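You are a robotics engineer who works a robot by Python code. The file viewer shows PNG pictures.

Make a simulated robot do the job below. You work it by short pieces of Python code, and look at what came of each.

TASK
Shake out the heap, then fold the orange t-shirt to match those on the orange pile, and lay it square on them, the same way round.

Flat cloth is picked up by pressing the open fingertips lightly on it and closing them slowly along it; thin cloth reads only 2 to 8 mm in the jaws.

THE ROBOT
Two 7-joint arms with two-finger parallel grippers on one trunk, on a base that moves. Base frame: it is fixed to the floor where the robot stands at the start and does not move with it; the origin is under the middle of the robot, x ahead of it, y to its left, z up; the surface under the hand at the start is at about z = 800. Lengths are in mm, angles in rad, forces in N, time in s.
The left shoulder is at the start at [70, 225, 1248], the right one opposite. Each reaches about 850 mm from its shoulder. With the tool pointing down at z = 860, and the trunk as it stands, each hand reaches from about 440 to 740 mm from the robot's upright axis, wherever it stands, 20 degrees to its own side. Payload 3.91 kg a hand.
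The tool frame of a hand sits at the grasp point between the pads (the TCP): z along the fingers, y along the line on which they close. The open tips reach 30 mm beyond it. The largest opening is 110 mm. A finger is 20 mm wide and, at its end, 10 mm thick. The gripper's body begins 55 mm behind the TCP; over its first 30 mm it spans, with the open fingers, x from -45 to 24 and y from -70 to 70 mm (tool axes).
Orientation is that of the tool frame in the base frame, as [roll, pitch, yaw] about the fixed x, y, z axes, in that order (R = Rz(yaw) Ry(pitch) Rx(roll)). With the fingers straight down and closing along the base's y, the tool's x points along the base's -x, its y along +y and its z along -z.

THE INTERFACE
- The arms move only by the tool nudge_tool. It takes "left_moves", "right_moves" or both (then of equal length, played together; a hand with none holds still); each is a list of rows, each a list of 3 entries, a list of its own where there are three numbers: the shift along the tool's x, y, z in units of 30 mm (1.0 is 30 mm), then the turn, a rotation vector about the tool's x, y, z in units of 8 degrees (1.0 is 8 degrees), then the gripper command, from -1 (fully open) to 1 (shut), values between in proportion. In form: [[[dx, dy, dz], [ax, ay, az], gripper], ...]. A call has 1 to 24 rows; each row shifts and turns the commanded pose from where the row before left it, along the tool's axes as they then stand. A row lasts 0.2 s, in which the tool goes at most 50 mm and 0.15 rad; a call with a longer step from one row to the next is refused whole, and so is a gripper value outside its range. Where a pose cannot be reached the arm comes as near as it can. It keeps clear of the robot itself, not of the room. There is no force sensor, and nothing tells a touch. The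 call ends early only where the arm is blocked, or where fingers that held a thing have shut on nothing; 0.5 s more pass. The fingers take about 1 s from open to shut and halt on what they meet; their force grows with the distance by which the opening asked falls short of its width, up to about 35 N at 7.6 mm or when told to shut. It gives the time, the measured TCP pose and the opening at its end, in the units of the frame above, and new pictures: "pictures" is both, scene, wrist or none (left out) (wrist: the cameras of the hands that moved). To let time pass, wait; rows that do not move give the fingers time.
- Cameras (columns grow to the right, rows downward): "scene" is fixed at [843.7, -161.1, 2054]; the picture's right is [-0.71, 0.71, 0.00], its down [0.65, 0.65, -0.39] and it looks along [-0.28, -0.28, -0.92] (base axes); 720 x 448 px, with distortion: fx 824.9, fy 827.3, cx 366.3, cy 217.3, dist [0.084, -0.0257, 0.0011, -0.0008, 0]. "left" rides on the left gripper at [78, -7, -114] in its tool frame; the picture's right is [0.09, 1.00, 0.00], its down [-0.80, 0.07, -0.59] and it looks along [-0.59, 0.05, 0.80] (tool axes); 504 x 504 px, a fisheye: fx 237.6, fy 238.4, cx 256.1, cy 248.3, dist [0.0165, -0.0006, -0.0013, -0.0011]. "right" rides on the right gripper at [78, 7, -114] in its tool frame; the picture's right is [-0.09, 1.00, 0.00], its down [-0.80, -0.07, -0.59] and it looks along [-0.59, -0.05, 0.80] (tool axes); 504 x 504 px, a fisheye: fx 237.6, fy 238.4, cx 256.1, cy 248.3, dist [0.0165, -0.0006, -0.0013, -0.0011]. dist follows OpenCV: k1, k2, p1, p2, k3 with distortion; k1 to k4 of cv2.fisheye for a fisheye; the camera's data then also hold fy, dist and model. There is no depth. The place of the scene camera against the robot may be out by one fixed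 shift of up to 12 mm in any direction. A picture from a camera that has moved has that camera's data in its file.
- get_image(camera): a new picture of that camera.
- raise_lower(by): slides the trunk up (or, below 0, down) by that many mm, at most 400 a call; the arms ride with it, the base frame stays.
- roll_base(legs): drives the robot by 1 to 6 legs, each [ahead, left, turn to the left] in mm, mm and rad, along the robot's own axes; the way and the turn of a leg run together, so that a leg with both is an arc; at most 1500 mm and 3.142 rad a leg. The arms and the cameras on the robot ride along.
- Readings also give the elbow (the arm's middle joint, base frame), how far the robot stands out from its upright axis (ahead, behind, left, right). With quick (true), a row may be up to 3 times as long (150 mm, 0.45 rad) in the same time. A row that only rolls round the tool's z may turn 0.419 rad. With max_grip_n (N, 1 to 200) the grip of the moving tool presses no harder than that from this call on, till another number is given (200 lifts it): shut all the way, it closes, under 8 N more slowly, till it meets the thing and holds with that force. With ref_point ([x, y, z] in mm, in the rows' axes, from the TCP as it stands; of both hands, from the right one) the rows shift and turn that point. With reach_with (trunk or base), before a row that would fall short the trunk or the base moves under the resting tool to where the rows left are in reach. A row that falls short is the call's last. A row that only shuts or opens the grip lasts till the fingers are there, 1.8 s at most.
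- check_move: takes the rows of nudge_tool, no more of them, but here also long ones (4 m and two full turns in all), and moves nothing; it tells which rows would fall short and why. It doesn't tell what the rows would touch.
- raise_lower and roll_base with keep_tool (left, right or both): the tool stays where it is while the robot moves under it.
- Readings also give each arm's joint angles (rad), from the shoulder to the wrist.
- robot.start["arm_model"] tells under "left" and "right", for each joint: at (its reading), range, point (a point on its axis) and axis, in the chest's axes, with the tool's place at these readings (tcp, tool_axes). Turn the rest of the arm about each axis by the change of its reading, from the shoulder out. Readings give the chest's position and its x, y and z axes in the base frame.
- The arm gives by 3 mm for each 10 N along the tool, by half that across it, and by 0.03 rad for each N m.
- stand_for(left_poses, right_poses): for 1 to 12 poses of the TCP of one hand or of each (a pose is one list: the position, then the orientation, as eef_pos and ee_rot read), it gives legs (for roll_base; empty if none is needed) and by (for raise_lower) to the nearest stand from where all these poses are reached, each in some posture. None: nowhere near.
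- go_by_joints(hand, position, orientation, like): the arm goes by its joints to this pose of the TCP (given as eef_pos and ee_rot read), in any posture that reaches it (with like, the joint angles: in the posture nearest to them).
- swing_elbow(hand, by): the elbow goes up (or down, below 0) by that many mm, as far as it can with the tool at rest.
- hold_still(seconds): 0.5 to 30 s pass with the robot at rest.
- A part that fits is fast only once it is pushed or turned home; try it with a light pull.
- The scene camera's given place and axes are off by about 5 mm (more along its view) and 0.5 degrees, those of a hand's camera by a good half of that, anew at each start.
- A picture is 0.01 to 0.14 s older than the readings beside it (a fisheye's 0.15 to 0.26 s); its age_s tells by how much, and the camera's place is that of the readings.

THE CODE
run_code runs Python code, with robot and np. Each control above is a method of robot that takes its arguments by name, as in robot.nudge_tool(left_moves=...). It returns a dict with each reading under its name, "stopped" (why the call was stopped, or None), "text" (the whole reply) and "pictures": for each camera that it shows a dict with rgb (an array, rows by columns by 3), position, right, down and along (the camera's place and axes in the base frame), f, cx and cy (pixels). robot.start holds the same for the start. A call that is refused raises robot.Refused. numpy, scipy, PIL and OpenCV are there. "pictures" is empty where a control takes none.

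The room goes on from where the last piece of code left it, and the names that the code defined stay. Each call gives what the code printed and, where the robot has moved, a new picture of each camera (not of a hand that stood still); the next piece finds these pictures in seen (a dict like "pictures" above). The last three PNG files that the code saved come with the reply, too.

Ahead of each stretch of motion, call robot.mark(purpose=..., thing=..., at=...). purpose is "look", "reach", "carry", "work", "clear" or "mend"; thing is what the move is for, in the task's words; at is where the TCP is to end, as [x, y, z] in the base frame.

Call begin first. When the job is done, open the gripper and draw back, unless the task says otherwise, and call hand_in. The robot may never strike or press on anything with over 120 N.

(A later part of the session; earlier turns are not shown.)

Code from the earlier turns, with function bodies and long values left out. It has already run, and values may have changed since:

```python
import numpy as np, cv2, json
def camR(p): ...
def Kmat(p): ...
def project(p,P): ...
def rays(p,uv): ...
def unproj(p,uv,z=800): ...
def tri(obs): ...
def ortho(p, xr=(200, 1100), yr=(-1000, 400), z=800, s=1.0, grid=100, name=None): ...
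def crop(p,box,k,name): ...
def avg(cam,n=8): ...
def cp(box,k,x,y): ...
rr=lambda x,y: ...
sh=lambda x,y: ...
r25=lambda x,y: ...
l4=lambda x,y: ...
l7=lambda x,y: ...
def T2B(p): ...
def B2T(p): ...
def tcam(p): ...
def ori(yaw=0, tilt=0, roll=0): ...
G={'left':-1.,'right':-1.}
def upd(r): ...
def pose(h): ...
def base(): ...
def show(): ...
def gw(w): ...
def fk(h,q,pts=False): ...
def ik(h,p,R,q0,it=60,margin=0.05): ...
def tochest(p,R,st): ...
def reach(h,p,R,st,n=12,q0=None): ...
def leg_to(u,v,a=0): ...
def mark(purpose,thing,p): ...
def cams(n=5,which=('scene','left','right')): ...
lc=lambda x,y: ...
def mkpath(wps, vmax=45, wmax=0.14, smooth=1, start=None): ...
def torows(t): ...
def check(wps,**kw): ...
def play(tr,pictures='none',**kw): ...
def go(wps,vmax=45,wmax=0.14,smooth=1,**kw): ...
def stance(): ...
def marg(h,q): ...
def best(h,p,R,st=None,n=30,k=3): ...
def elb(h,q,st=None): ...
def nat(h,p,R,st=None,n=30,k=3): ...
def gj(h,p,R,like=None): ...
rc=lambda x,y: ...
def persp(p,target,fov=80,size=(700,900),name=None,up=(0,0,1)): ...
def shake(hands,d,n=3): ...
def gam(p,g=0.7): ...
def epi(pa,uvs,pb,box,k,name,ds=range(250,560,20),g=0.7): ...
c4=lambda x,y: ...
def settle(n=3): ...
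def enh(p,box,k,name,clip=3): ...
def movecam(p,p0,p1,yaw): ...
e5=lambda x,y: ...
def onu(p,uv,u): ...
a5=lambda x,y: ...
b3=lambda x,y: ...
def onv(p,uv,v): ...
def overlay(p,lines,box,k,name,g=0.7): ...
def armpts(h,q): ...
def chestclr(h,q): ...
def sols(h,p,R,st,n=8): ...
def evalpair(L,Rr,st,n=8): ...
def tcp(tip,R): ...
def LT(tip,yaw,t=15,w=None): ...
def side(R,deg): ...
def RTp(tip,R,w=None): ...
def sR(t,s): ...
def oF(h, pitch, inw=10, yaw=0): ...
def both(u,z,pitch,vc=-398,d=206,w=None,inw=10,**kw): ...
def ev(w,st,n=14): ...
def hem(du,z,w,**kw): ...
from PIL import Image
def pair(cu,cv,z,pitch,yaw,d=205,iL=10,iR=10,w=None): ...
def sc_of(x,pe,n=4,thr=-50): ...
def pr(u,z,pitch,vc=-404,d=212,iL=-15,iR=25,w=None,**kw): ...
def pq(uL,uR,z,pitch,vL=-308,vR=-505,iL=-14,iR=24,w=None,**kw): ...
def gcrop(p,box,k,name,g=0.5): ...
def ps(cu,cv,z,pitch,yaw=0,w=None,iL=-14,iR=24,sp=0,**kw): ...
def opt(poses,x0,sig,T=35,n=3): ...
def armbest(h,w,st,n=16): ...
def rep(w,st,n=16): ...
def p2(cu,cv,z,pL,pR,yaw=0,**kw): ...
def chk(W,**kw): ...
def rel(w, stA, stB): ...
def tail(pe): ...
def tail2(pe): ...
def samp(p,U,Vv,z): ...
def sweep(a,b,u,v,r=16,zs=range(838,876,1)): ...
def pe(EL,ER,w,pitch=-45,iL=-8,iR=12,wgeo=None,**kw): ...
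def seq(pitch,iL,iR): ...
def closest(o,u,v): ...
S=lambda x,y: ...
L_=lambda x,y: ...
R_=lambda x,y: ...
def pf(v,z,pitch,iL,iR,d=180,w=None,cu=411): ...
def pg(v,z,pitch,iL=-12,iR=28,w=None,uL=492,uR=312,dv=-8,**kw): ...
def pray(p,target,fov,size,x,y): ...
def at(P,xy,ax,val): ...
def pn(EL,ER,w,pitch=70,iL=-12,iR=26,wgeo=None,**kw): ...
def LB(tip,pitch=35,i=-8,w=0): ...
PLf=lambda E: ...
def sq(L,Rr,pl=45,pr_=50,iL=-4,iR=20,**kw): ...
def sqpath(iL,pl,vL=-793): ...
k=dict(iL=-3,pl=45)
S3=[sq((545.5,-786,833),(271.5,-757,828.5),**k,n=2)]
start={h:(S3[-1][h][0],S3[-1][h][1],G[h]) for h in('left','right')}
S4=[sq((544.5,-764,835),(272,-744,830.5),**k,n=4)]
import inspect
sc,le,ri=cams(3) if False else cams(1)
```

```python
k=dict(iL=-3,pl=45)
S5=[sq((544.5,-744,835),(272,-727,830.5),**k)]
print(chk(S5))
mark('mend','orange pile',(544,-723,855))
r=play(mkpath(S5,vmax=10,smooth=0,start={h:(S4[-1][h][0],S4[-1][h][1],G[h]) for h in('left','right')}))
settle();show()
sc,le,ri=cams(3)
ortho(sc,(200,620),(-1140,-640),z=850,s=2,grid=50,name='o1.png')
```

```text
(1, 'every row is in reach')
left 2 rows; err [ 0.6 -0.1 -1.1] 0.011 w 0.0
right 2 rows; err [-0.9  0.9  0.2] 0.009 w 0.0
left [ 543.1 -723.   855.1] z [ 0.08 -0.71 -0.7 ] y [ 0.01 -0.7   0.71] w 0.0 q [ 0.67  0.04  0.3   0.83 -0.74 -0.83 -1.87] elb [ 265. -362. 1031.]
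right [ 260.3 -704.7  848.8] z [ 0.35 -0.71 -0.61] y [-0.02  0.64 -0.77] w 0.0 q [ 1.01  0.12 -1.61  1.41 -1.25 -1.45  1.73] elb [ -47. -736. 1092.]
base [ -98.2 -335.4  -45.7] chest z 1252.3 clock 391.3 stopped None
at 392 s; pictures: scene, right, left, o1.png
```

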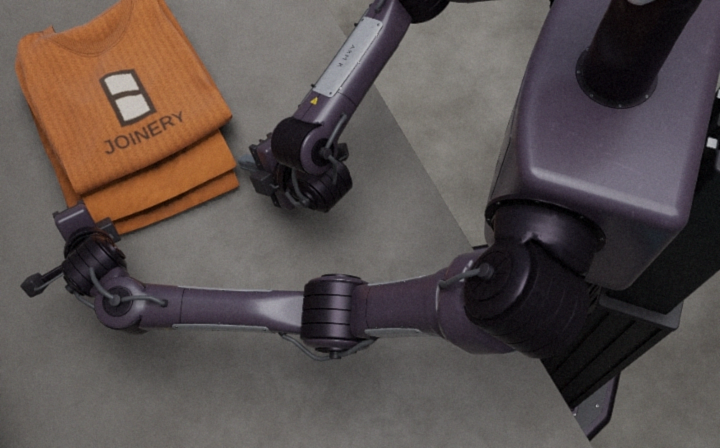

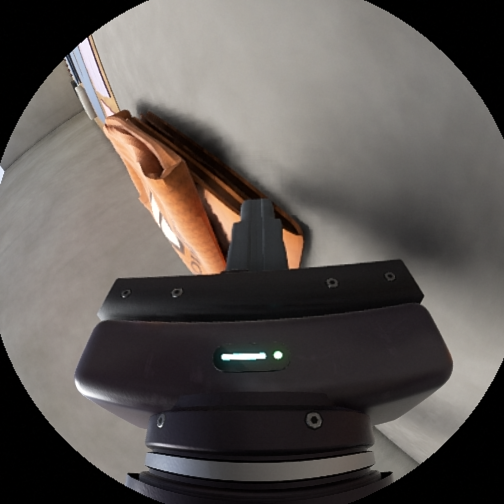

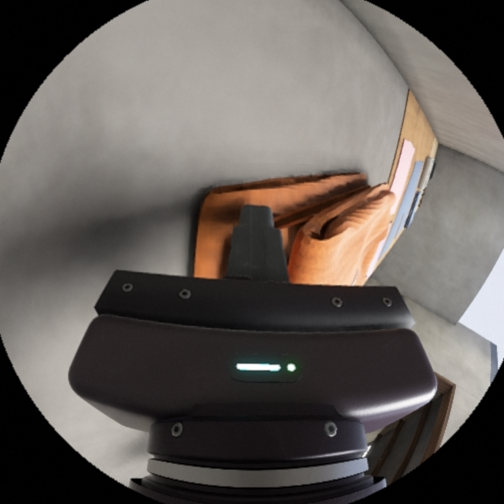

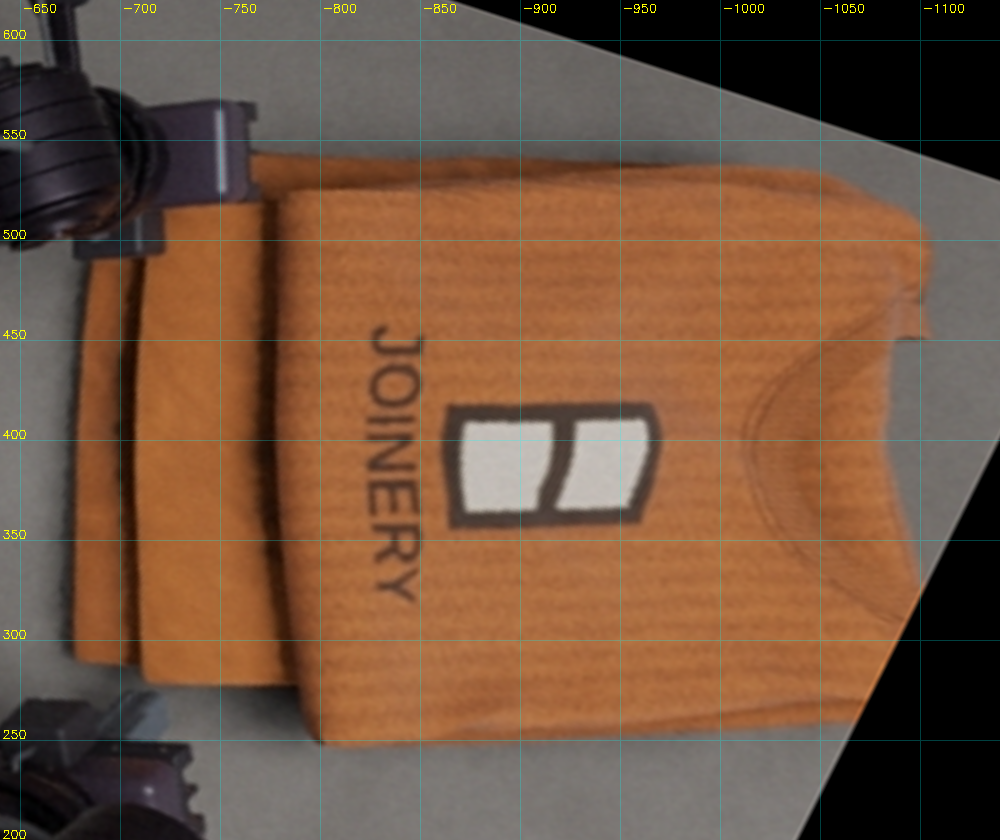

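```python
print(sc['position'])
ortho(sc,(220,580),(-880,-660),z=860,s=3,grid=20,name='o1.png')
Wp=[sq((562,-740,842),(254,-724,838),iL=-3,pl=46,n=1),
    sq((556,-736,872),(258,-726,872),iL=-5,pl=50,pr_=53,iR=22),
    pn((492,-752,864),(316,-760,864),46,pitch=60,iL=-12,iR=26)]
print(chk(Wp,vmax=35))
for pitch in (60,65):
    Wq=Wp[:2]+[pn((492,-752,864),(316,-760,864),46,pitch=pitch),pn((492,-797,851),(316,-805,851),46,pitch=pitch),pn((492,-797,851),(316,-805,851),0,pitch=pitch),pn((504,-745,866),(328,-745,866),0,pitch=pitch),pn((504,-700,880),(328,-700,880),46,pitch=pitch)]
    print(pitch,chk(Wq))
```

```text
[ 371.22  -78.69 2054.  ]
(5, 'every row is in reach')
60 (9, 'every row is in reach')
65 (9, 'every row is in reach')
at 392 s; pictures: scene, o1.png
```

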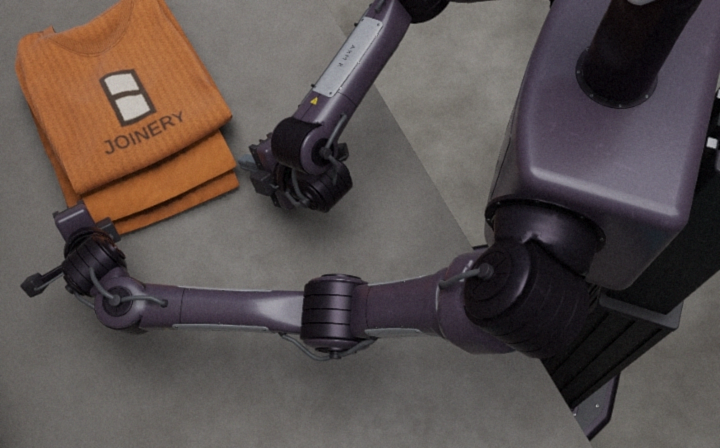

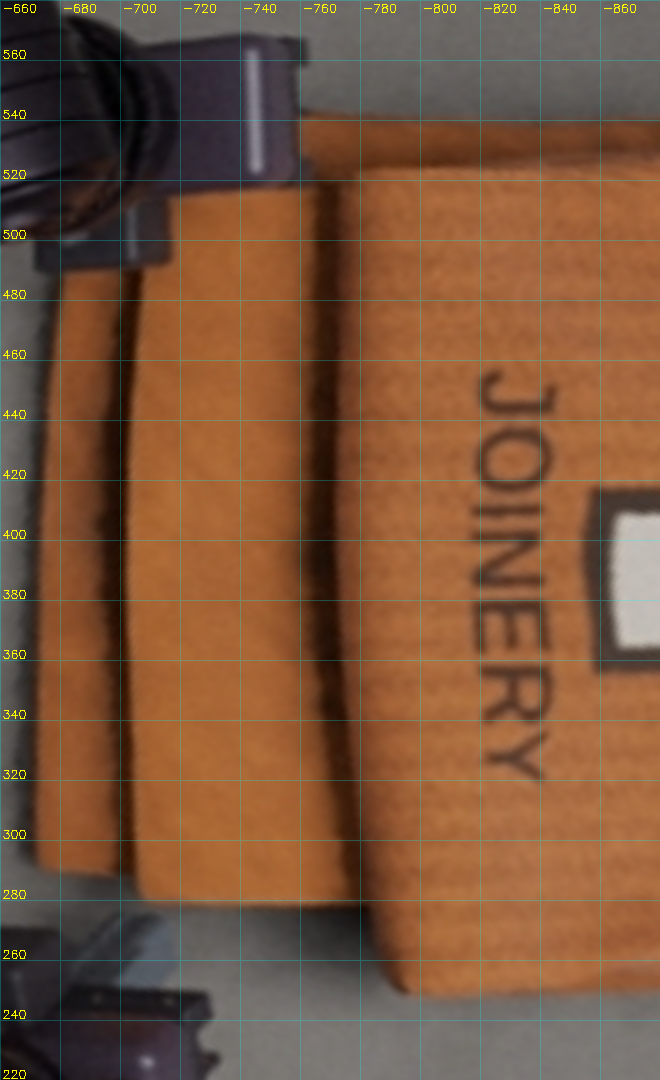

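```python
mark('reach','orange t-shirt',(490,-738,895))
r=play(mkpath(Wp,vmax=35,smooth=0,start={h:(S5[-1][h][0],S5[-1][h][1],G[h]) for h in('left','right')}))
settle();show()
sc,le,ri=cams(3)
ortho(sc,(200,620),(-1140,-640),z=850,s=2,grid=50,name='o1.png')
persp(le,(492,-778,860),50,700,'o2.png');persp(ri,(316,-786,860),50,700,'o3.png')
```

```text
left 5 rows; err [-0.1 -0.5 -0.6] 0.002 w 46.4
right 5 rows; err [-0.2  0.6 -0.5] 0.007 w 46.0
left [ 485.3 -738.8  898. ] z [ 0.23 -0.84 -0.49] y [ 0.01 -0.5   0.86] w 46.4 q [ 0.38 -0.13  0.27  1.29 -0.63 -0.69 -1.85] elb [ 177. -346.  982.]
right [ 302.4 -747.8  896.9] z [ 0.45 -0.77 -0.45] y [-0.01  0.51 -0.86] w 46.0 q [ 1.23  0.12 -1.8   1.42 -0.99 -1.39  1.55] elb [ -30. -758. 1148.]
base [ -98.2 -335.4  -45.7] chest z 1251.8 clock 393.6 stopped None
Traceback (most recent call last):
  File "code179", line 6, in <module>
    persp(le,(492,-778,860),50,700,'o2.png');persp(ri,(316,-786,860),50,700,'o3.png')
    ~~~~~^^^^^^^^^^^^^^^^^^^^^^^^^^^^^^^^^^^
  File "code19", line 5, in persp
    w,h=size;f=h/2/np.tan(np.radians(fov/2))
    ^^^
TypeError: cannot unpack non-iterable int object
at 394 s; pictures: scene, right, left, o1.png
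```

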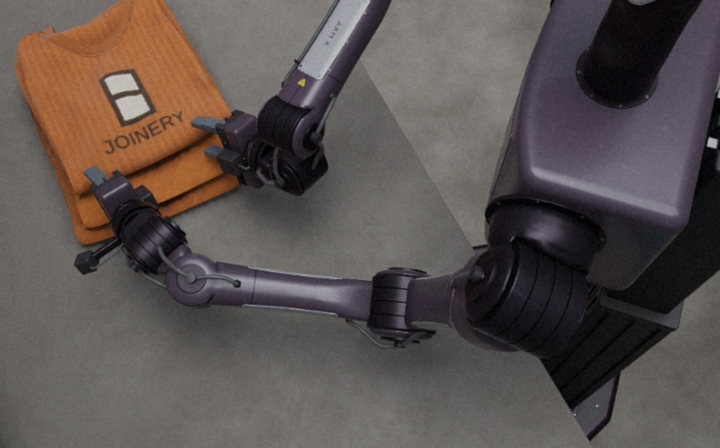

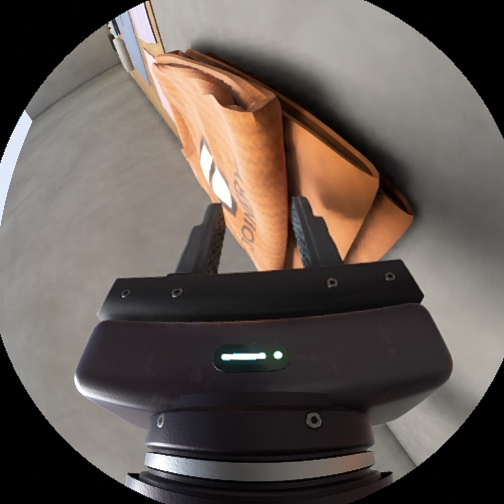

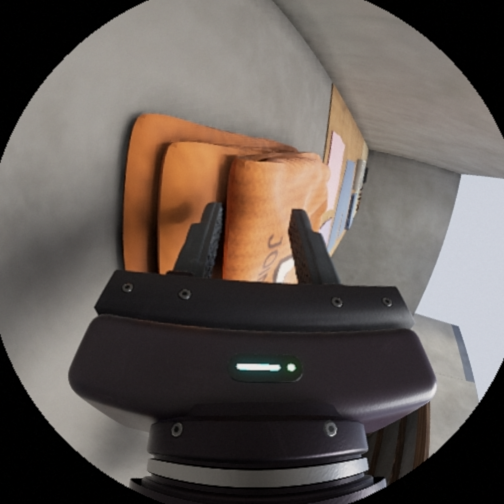

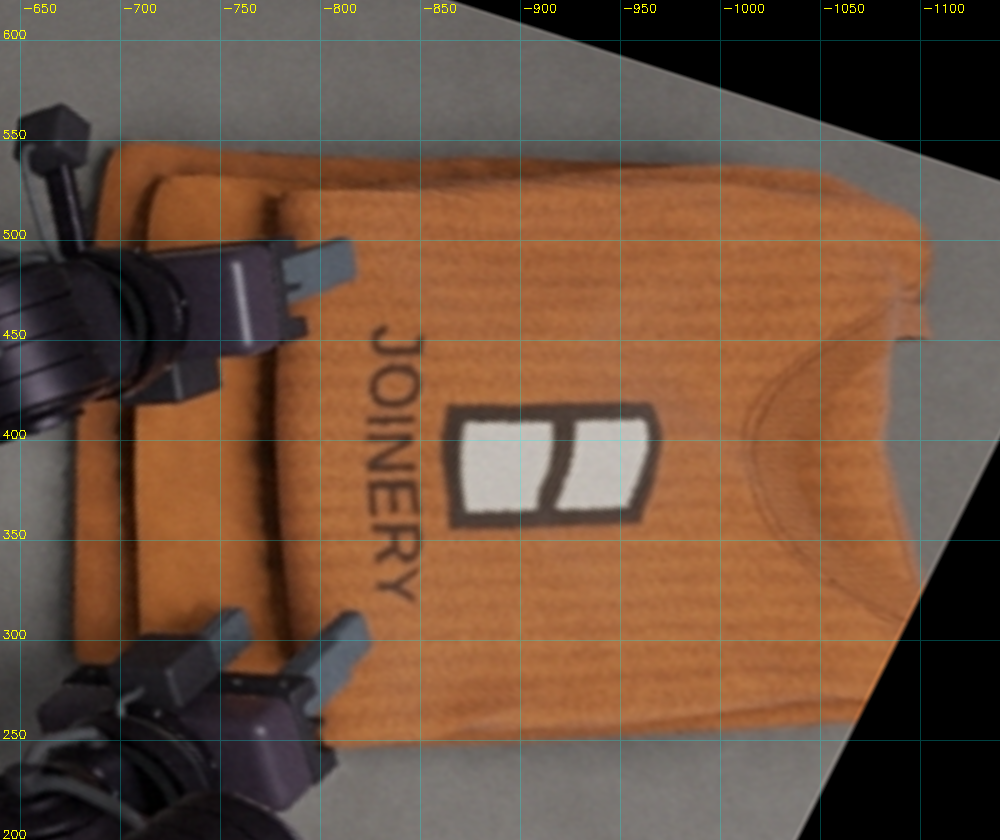

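```python
print(le['position'],ri['position'])
def side(p,u,vr,zr,s=6,grid=10,name=None):
    # view on the vertical plane u=const: right = -v, up = z
    vs=np.arange(vr[1],vr[0],-1/s);zs=np.arange(zr[1],zr[0],-1/s)
    Z,V=np.meshgrid(zs,vs,indexing='ij')
    uv=project(p,np.c_[np.full(Z.size,u),V.ravel(),Z.ravel()]).astype(np.float32)
    im=cv2.remap(np.ascontiguousarray(p['rgb']),uv[:,0].reshape(Z.shape),uv[:,1].reshape(Z.shape),cv2.INTER_CUBIC)
    im=(255*(im/255.)**0.75).astype(np.uint8)
    ov=im.copy()
    for z in range(int(np.ceil(zr[0]/grid)*grid),int(zr[1])+1,grid):
        r=int(round((zr[1]-z)*s));cv2.line(ov,(0,r),(im.shape[1],r),(0,255,255),1)
        for I in(im,ov):cv2.putText(I,str(z),(2,r-2),0,0.4,(255,255,0),1)
    for v in range(int(np.ceil(vr[0]/grid)*grid),int(vr[1])+1,grid):
        c=int(round((vr[1]-v)*s));cv2.line(ov,(c,0),(c,im.shape[0]),(0,255,255),1)
        for I in(im,ov):cv2.putText(I,str(v),(c+2,12),0,0.4,(255,255,0),1)
    im=cv2.addWeighted(im,0.8,ov,0.2,0)
    if name:Image.fromarray(im).save(name)
    return im
side(ri,257,(-880,-680),(790,910),s=5,name='o1.png')
persp(le,(492,-778,860),60,(800,800),'o2.png');persp(ri,(300,-786,860),60,(800,800),'o3.png')
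```

```text
[ 535.97 -623.14  955.  ] [ 182.   -687.43  924.9 ]
at 394 s; pictures: o1.png, o2.png, o3.png
```

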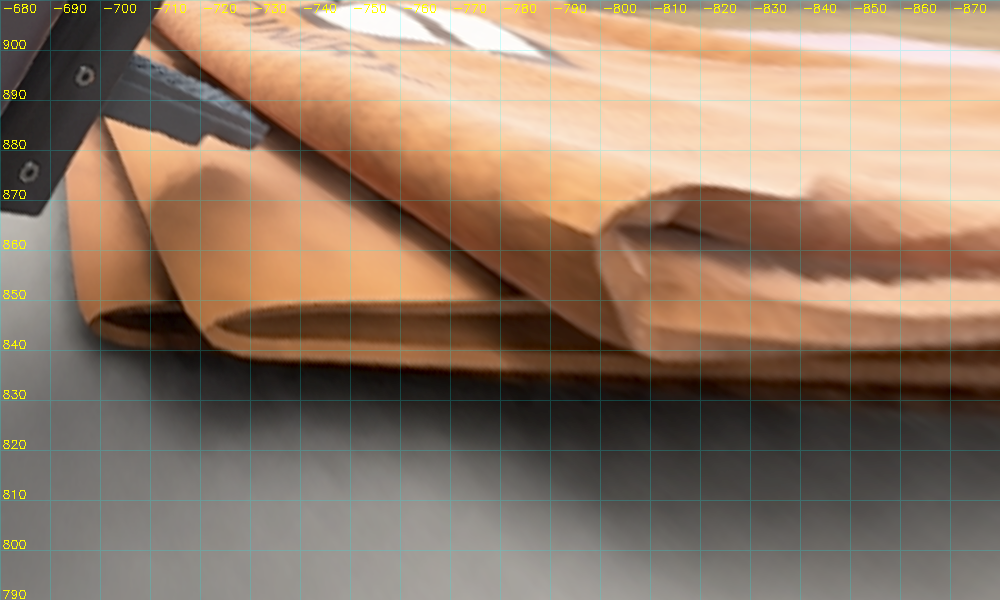

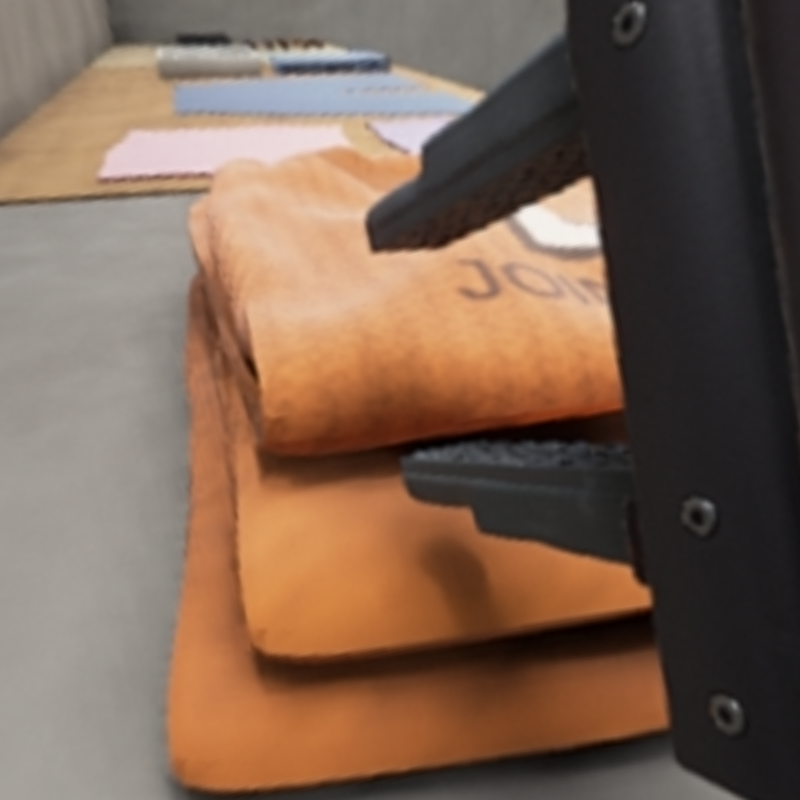

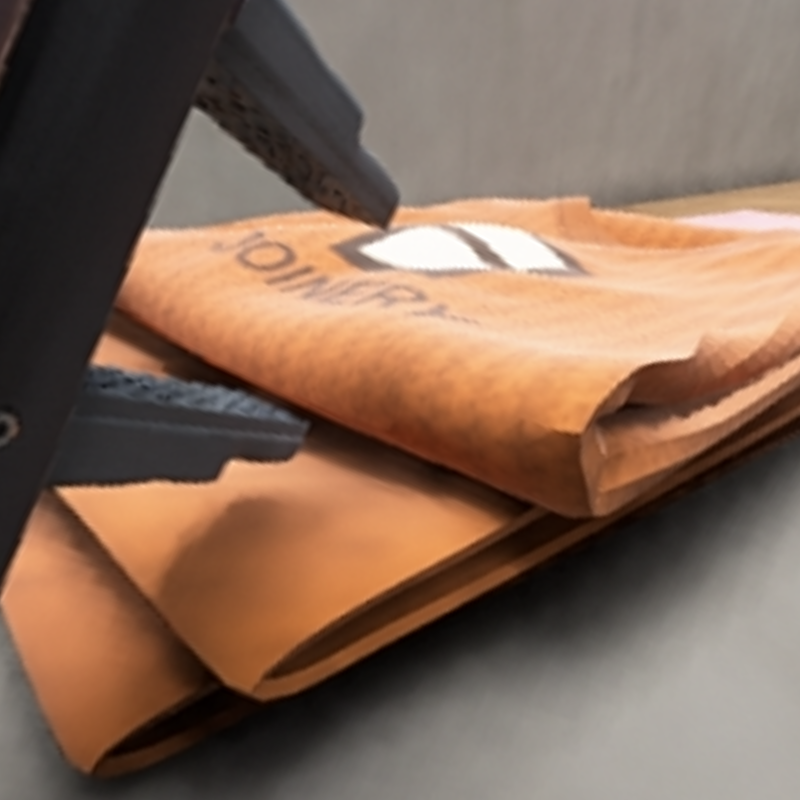

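```python
def sc_h(sc):
    q=dict(sc);q['position']=np.array(sc['position'])+np.array([7.5,-3.5,0]);return q
a=np.vstack([np.hstack([side(p,u,(-830,-730),(820,900),s=4) for p in (ri,le,sc_h(sc))]) for u in (316,492)])
Image.fromarray(a).save('o1.png')
for u in (330,360,400,440,480):
    print(u,[ (v,sweep(le,sc_h(sc),u,v,r=10,zs=range(850,890))) for v in (-800,-815,-835)])
```

```text
330 [(-800, (889, np.float64(0.59))), (-815, (885, np.float64(0.32))), (-835, (870, np.float64(0.59)))]
360 [(-800, (862, np.float64(0.19))), (-815, (889, np.float64(0.16))), (-835, (853, np.float64(0.39)))]
400 [(-800, (879, np.float64(0.42))), (-815, (885, np.float64(0.34))), (-835, (864, np.float64(0.25)))]
440 [(-800, (869, np.float64(0.57))), (-815, (888, np.float64(0.53))), (-835, (850, np.float64(0.54)))]
480 [(-800, (874, np.float64(0.48))), (-815, (850, np.float64(0.36))), (-835, (887, np.float64(0.43)))]
at 394 s; pictures: o1.png
```

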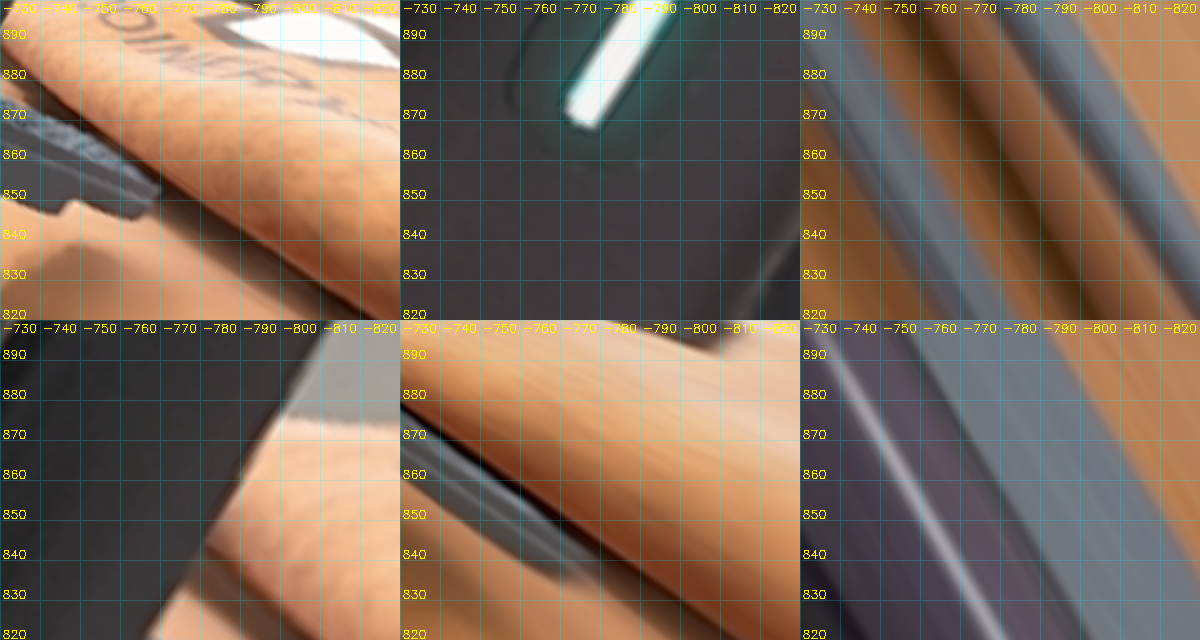

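```python
EL=np.array((492,-796,849.5));ER=np.array((316,-804,850.));kw=dict(pitch=60)
Wg=[pn(EL+(0,20,3),ER+(0,20,3),46,n=2,**kw),pn(EL,ER,46,n=2,**kw),
    pn(EL,ER,34,wgeo=46,**kw),pn(EL,ER,22,wgeo=35,**kw),pn(EL,ER,10,wgeo=24,**kw),pn(EL,ER,0,wgeo=13,**kw),pn(EL+(0,0,1),ER+(0,0,1),0,wgeo=8,n=2,**kw)]
print(chk(Wg,smooth=0))
mark('reach','orange t-shirt',(486,-773,868))
r=go(Wg,vmax=20,smooth=0)
settle();show()
sc,le,ri=cams(3)
ortho(sc,(200,620),(-1140,-640),z=850,s=2,grid=50,name='o1.png')
persp(le,(492,-788,860),60,(700,700),'o2.png');persp(ri,(300,-796,860),60,(700,700),'o3.png')
```

```text
(10, 'every row is in reach')
left 10 rows; err [-0.1 -0.4 -0.2] 0.007 w 8.4
right 10 rows; err [0.  0.6 0.9] 0.01 w 7.2
left [ 485.2 -773.1  868.4] z [ 0.23 -0.85 -0.48] y [ 0.01 -0.49  0.87] w 8.4 q [ 0.46 -0.12  0.21  1.09 -0.53 -0.57 -1.91] elb [ 192. -360.  993.]
right [ 302.4 -782.4  868.8] z [ 0.46 -0.77 -0.45] y [-0.02  0.49 -0.87] w 7.2 q [ 1.32  0.1  -2.02  1.34 -0.83 -1.24  1.56] elb [ -22. -759. 1169.]
base [ -98.2 -335.4  -45.7] chest z 1251.5 clock 401.4 stopped None
at 402 s; pictures: scene, right, left, o1.png, o2.png, o3.png
```

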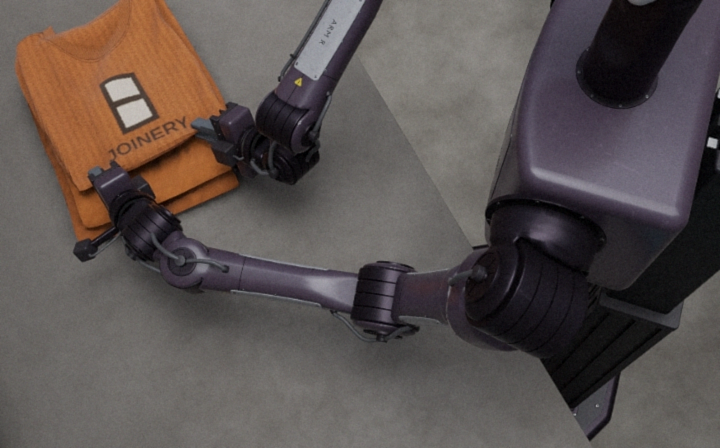

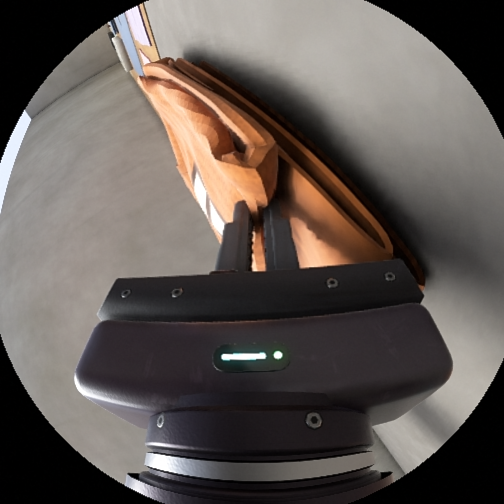

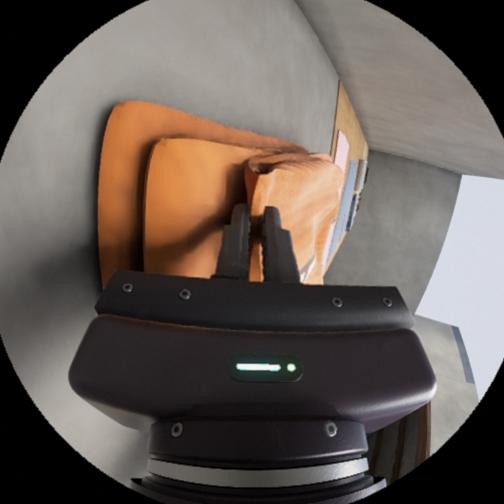

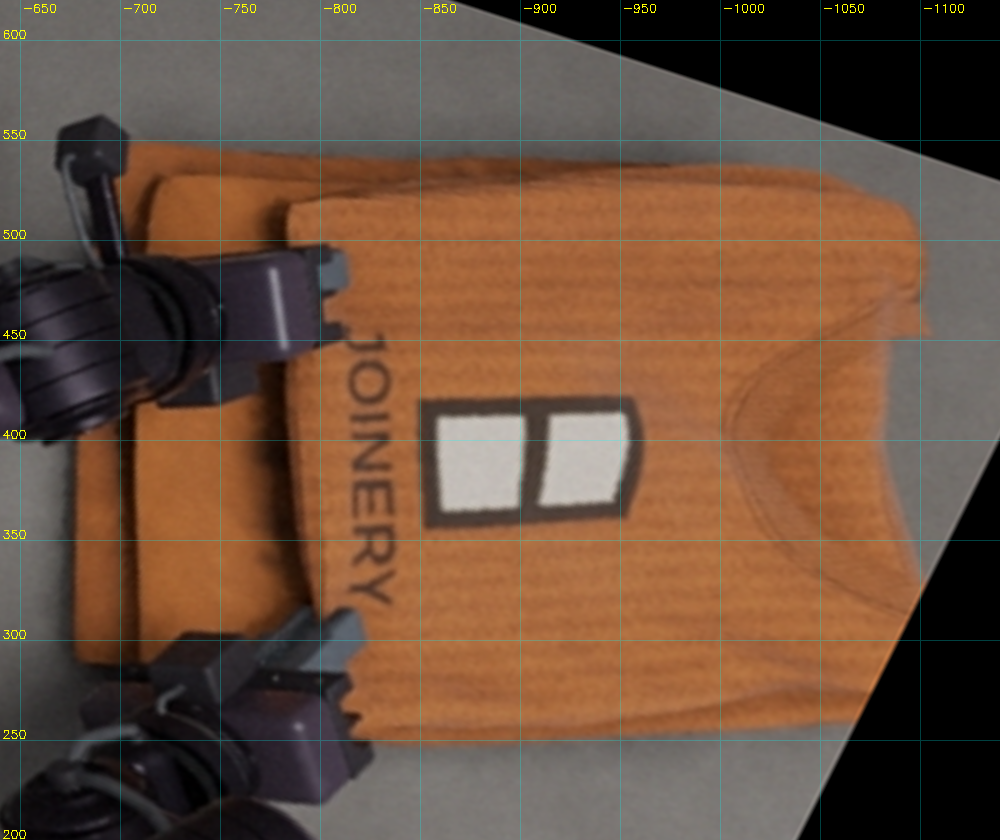

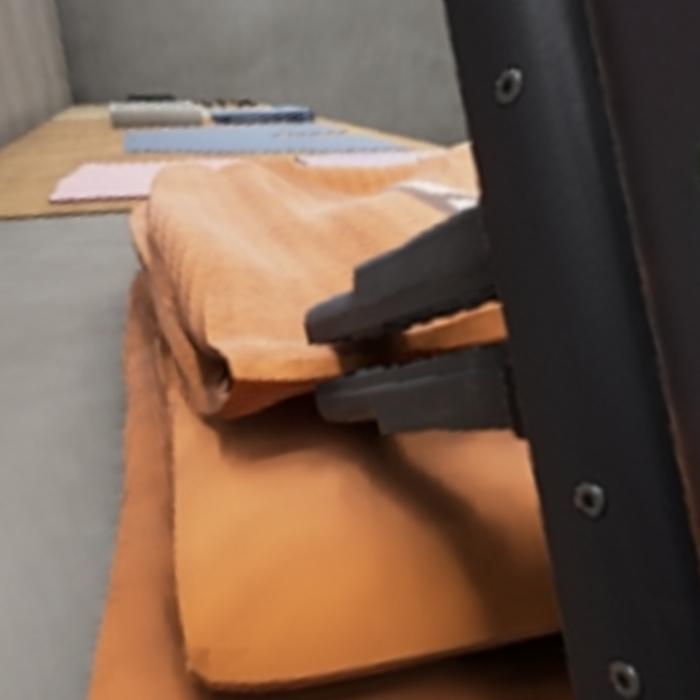

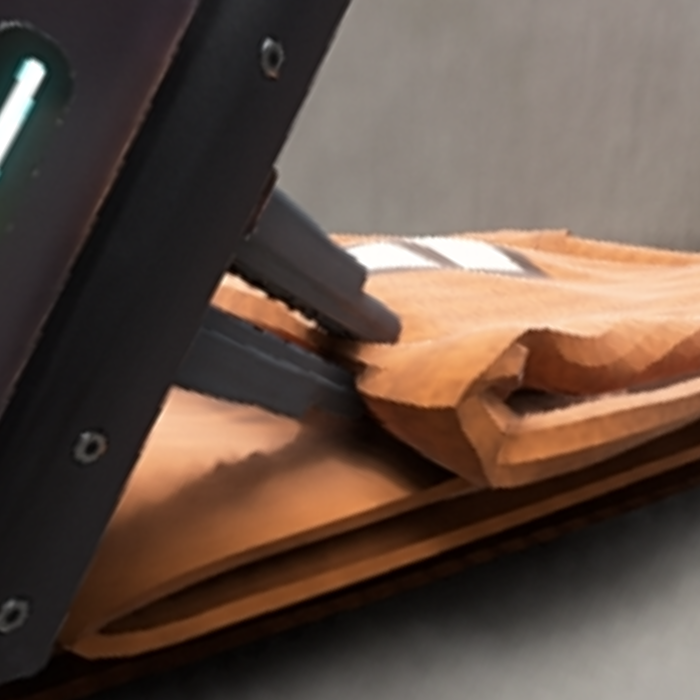

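```python
kw=dict(pitch=60,wgeo=8)
Wl=[pn(EL+(4,6,24),ER+(4,7,24),0,n=2,**kw),pn(EL+(13,20,42),ER+(13,23,42),0,n=2,**kw),pn(EL+(21,52,46),ER+(21,59,46),0,n=3,**kw)]
print(chk(Wl))
mark('carry','orange t-shirt',(507,-721,914))
r=go(Wl,vmax=20,smooth=1)
settle();show()
sc,le,ri=cams(3)
ortho(sc,(200,620),(-1140,-640),z=850,s=2,grid=50,name='o1.png')
persp(le,(520,-850,860),70,(700,700),'o2.png');persp(ri,(290,-850,860),70,(700,700),'o3.png')
```

```text
(7, 'every row is in reach')
left 7 rows; err [ 0.1  1.1 -0. ] 0.003 w 8.0
right 7 rows; err [ 1.2  0.2 -0.8] 0.004 w 7.2
left [ 506.4 -719.6  913.6] z [ 0.23 -0.84 -0.49] y [ 0.01 -0.5   0.87] w 8.0 q [ 0.41 -0.09  0.31  1.31 -0.72 -0.72 -1.78] elb [ 191. -342.  985.]
right [ 324.6 -723.8  912.1] z [ 0.45 -0.77 -0.45] y [-0.01  0.5  -0.87] w 7.2 q [ 1.19  0.04 -1.71  1.35 -1.05 -1.44  1.52] elb [ -15. -738. 1139.]
base [ -98.2 -335.4  -45.7] chest z 1252.0 clock 403.4 stopped None
at 404 s; pictures: scene, right, left, o1.png, o2.png, o3.png
```

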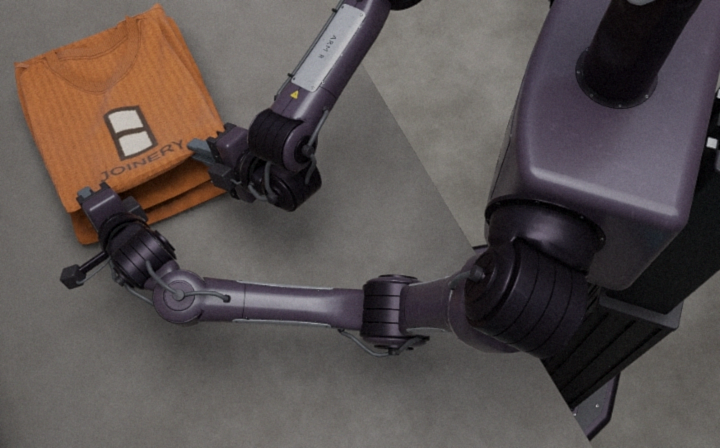

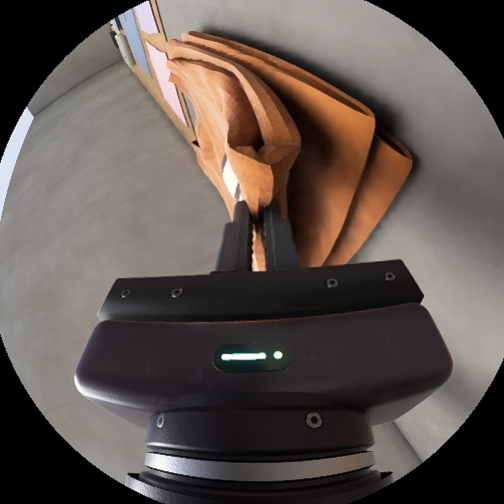

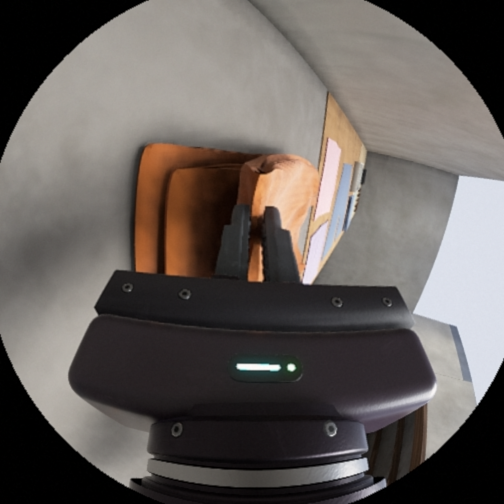

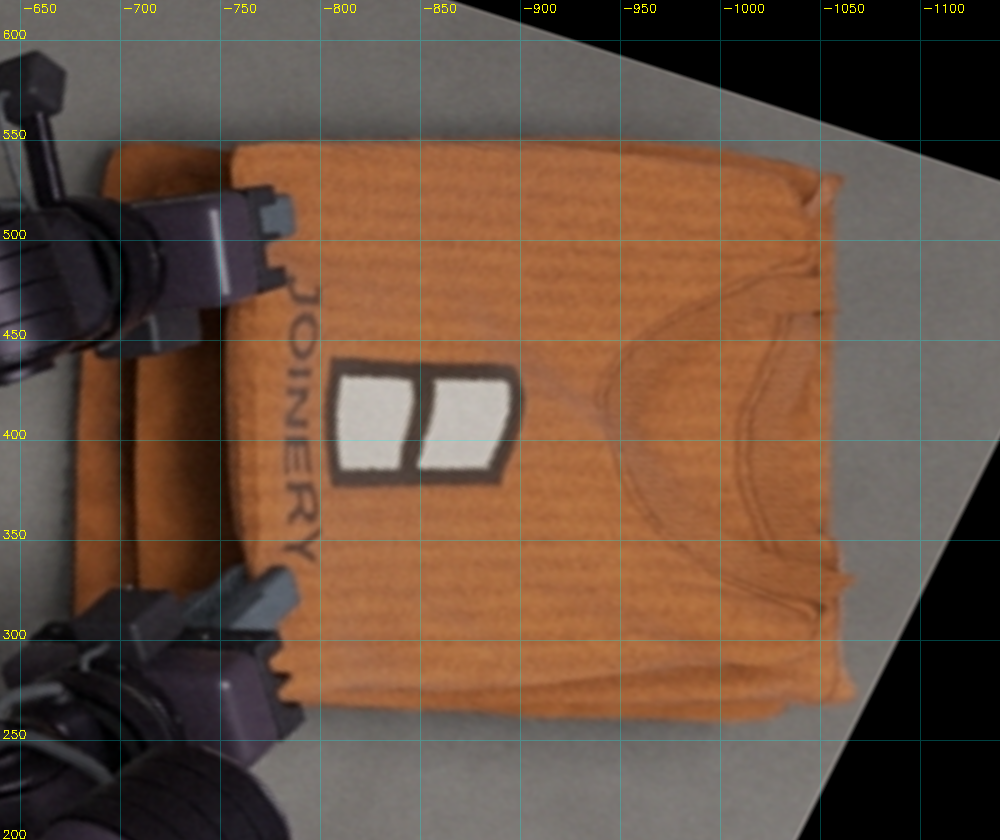

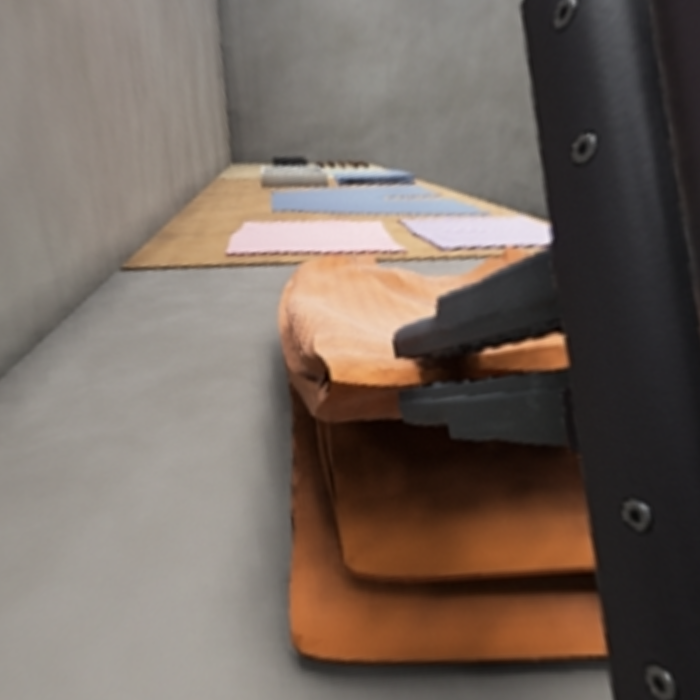

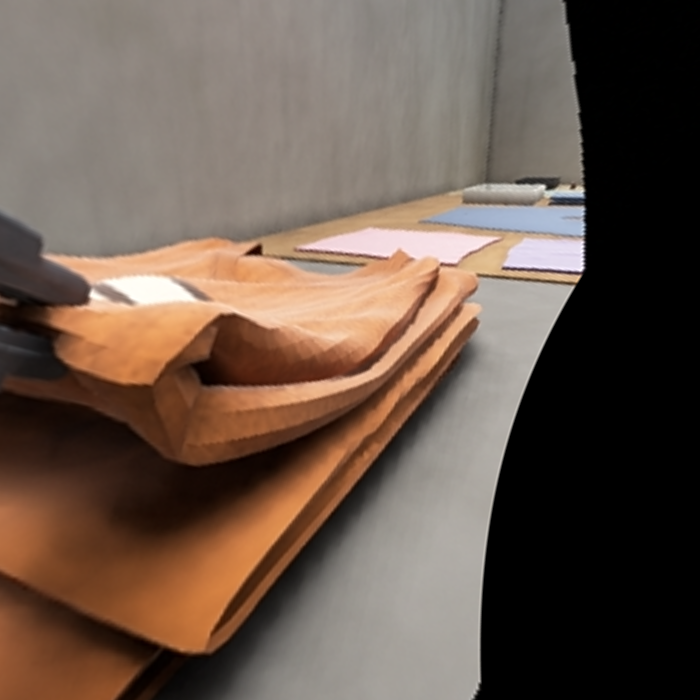

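```python
sc,le,ri=cams(8)
im=ortho(sc,(240,570),(-1100,-900),z=855,s=3.2,grid=0)
def enh(im,lo=1,hi=99):
    g=im.astype(np.float32);g=g+1.2*(g-cv2.GaussianBlur(g,(0,0),5))
    return np.clip(g*1.15,0,255).astype(np.uint8)
im=enh(im)
for v in range(-1100,-899,20):
    c=int((-900-v)*3.2);cv2.line(im,(c,0),(c,10),(0,255,255),1);cv2.putText(im,str(v),(c+2,22),0,0.4,(255,255,0),1)
for u in range(240,571,20):
    r_=int((570-u)*3.2);cv2.line(im,(0,r_),(10,r_),(0,255,255),1);cv2.putText(im,str(u),(12,r_+4),0,0.4,(255,255,0),1)
Image.fromarray(im).save('o1.png')
side(ri,272,(-1100,-700),(790,930),s=3,grid=20,name='o2.png')
persp(ri,(300,-1030,850),25,(900,700),'o3.png')
print(ri['position'],le['position'])
```

```text
[ 203.56 -663.59  939.8 ] [ 557.09 -604.26  970.7 ]
at 404 s; pictures: o1.png, o2.png, o3.png
```

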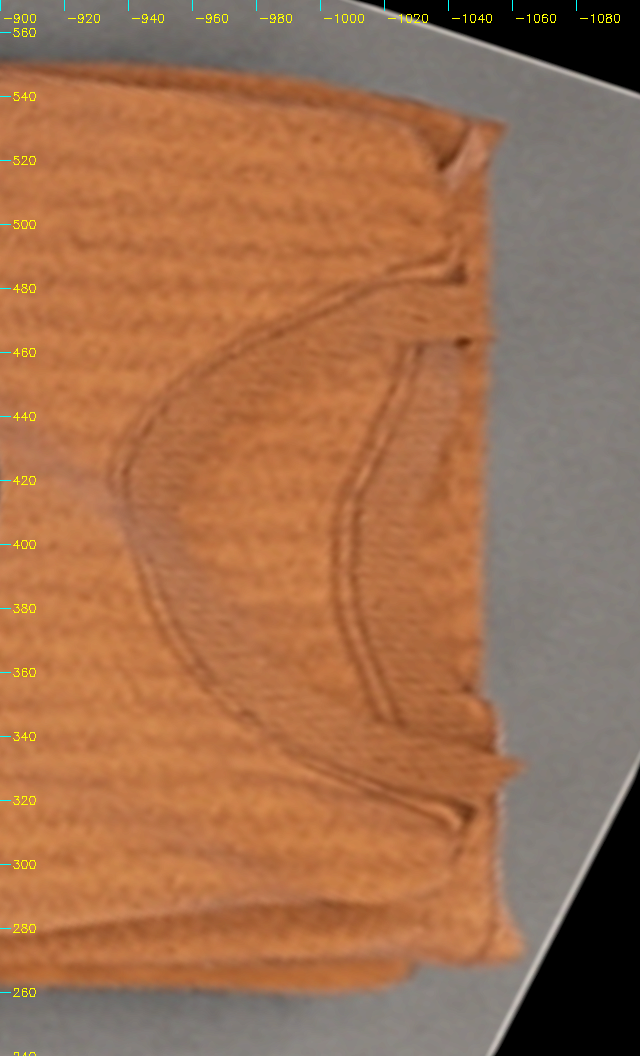

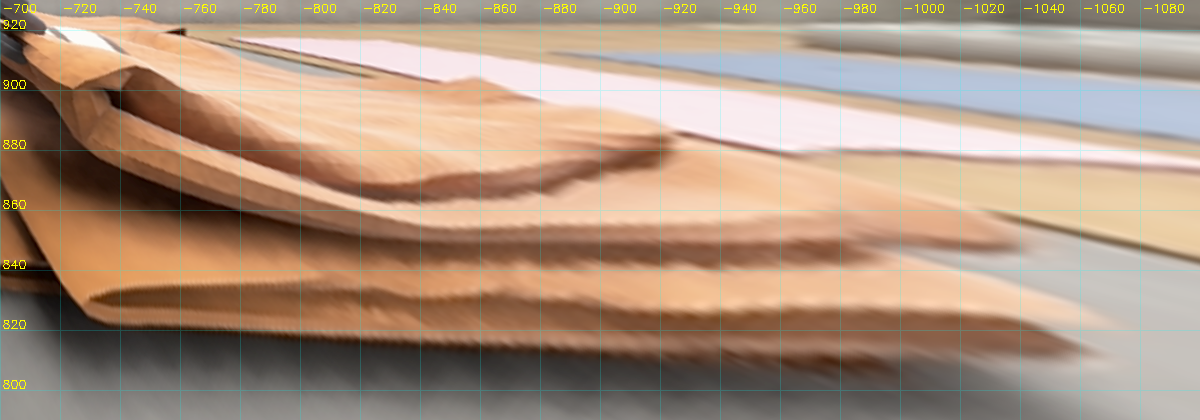

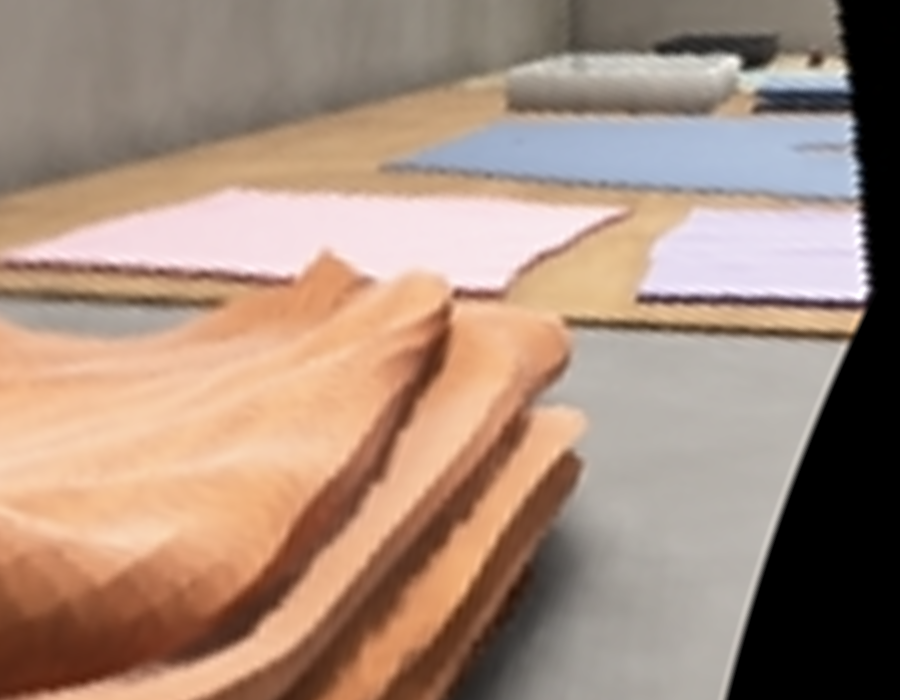

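```python
pv=persp(ri,(300,-1030,850),25,(900,700))
SH=sc_h(sc)
def t2(uv,po,z=855):
    o1=pv['position'];d1=rays(pv,np.array([uv],float))[0]
    o2=np.array(SH['position']);d2=np.array([po[0]+7.5,po[1]-3.5,z])-o2;d2/=np.linalg.norm(d2)
    A=np.c_[d1,-d2];s=np.linalg.lstsq(A,o2-o1,rcond=None)[0]
    a=o1+d1*s[0];b=o2+d2*s[1];return b.round(1),round(float(np.linalg.norm(a-b)),1)
print('hem corner',t2((570,352),(270,-1063)))
print('shoulder',t2((440,280),(297,-1038)))
print('collar',t2((326,250),(330,-1063)))
print('pile corner',t2((585,420),(265,-1027)))
```

```text
hem corner (array([  276.3, -1078.4,   840.5]), 2.6)
shoulder (array([  305.2, -1032.5,   866.2]), 2.0)
collar (array([  338. , -1054.1,   870.1]), 2.2)
pile corner (array([  270.1, -1051.7,   828.1]), 0.4)
at 404 s; pictures: none, as the robot has not moved
```

```python
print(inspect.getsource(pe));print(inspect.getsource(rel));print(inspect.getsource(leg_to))
g=dict(globals())
for k_,v_ in g.items():
    if isinstance(v_,list) and v_ and isinstance(v_[0],dict) and ('left' in v_[0] or 'right' in v_[0]):
        s=[]
        for w_ in v_:
            t=''
            for h in('left','right'):
                if h in w_ and isinstance(w_[h],tuple) and w_[h][0] is not None and w_[h][1] is not None:
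                    tip=np.array(w_[h][0])+30*w_[h][1][:,2]
                    t+=f"{h[0]}{tip.round().astype(int).tolist()}z{w_[h][1][:,2].round(1).tolist()}w{w_[h][2] if len(w_[h])>2 else ''} "
            s.append(t)
        if any('-10' in x or '-11' in x or '-9' in x for x in s): print(k_,*s,sep='\n   ')
print([k_ for k_,v_ in g.items() if isinstance(v_,dict) and 'rgb' in v_])
import linecache
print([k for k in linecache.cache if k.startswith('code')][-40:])
```

```text
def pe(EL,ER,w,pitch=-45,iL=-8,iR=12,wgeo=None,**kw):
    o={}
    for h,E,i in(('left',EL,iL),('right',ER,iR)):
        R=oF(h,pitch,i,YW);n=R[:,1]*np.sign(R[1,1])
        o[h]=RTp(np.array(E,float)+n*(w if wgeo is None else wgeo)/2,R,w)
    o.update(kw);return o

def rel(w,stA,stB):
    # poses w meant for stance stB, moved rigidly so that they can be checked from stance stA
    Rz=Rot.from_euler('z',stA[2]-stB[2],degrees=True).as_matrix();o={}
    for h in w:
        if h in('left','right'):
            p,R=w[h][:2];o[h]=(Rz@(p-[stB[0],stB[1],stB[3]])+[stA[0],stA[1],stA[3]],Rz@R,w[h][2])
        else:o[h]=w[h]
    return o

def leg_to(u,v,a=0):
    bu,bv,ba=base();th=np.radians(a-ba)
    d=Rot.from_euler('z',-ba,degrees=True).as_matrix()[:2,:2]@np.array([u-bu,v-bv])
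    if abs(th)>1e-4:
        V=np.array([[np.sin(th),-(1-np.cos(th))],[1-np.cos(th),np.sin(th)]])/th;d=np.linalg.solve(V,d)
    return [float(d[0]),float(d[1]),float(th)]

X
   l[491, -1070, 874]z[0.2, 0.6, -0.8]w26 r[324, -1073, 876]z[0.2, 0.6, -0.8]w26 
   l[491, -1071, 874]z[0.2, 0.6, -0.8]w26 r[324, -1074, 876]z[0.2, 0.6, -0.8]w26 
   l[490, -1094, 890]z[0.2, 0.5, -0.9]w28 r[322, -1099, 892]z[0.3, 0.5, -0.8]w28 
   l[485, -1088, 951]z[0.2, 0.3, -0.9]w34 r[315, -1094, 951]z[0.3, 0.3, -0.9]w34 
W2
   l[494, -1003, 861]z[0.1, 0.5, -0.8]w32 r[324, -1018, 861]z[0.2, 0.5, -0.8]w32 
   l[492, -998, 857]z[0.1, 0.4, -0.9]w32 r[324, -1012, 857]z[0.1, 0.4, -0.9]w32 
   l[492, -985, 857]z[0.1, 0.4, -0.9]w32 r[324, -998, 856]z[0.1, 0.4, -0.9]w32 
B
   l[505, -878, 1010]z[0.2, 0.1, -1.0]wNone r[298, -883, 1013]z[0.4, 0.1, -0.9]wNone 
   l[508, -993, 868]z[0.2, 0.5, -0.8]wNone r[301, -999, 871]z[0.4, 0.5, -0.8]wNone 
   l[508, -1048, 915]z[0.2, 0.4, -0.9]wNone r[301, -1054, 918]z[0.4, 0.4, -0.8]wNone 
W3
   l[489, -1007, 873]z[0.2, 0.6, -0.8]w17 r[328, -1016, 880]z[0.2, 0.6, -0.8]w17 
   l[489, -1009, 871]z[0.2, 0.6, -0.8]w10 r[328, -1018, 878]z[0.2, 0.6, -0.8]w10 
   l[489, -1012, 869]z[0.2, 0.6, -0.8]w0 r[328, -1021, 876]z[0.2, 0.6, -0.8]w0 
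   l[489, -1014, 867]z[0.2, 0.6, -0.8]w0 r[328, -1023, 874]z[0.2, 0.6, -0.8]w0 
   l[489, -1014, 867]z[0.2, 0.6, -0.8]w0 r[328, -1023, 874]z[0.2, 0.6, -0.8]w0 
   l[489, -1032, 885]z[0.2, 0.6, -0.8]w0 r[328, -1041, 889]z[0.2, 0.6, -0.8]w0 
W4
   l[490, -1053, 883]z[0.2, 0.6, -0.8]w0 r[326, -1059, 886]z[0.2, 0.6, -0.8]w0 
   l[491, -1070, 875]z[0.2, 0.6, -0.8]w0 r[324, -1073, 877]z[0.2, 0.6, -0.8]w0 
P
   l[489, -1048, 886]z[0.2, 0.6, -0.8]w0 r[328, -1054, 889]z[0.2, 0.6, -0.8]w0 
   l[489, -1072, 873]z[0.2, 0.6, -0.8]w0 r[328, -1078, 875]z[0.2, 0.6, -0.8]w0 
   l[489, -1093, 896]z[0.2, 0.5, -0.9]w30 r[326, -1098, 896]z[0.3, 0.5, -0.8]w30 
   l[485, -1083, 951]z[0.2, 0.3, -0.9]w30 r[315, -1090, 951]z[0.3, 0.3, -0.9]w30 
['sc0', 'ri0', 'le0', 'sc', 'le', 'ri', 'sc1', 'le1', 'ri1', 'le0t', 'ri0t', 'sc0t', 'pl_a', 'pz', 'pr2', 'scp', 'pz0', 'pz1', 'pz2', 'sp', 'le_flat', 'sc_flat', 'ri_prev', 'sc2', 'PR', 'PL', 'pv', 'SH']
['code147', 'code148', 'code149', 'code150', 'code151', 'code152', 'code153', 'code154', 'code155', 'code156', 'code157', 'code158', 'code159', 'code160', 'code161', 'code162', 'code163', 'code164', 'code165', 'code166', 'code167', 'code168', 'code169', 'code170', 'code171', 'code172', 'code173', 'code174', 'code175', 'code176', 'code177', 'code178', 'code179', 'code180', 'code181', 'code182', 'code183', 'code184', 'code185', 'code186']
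at 404 s; pictures: none, as the robot has not moved
```

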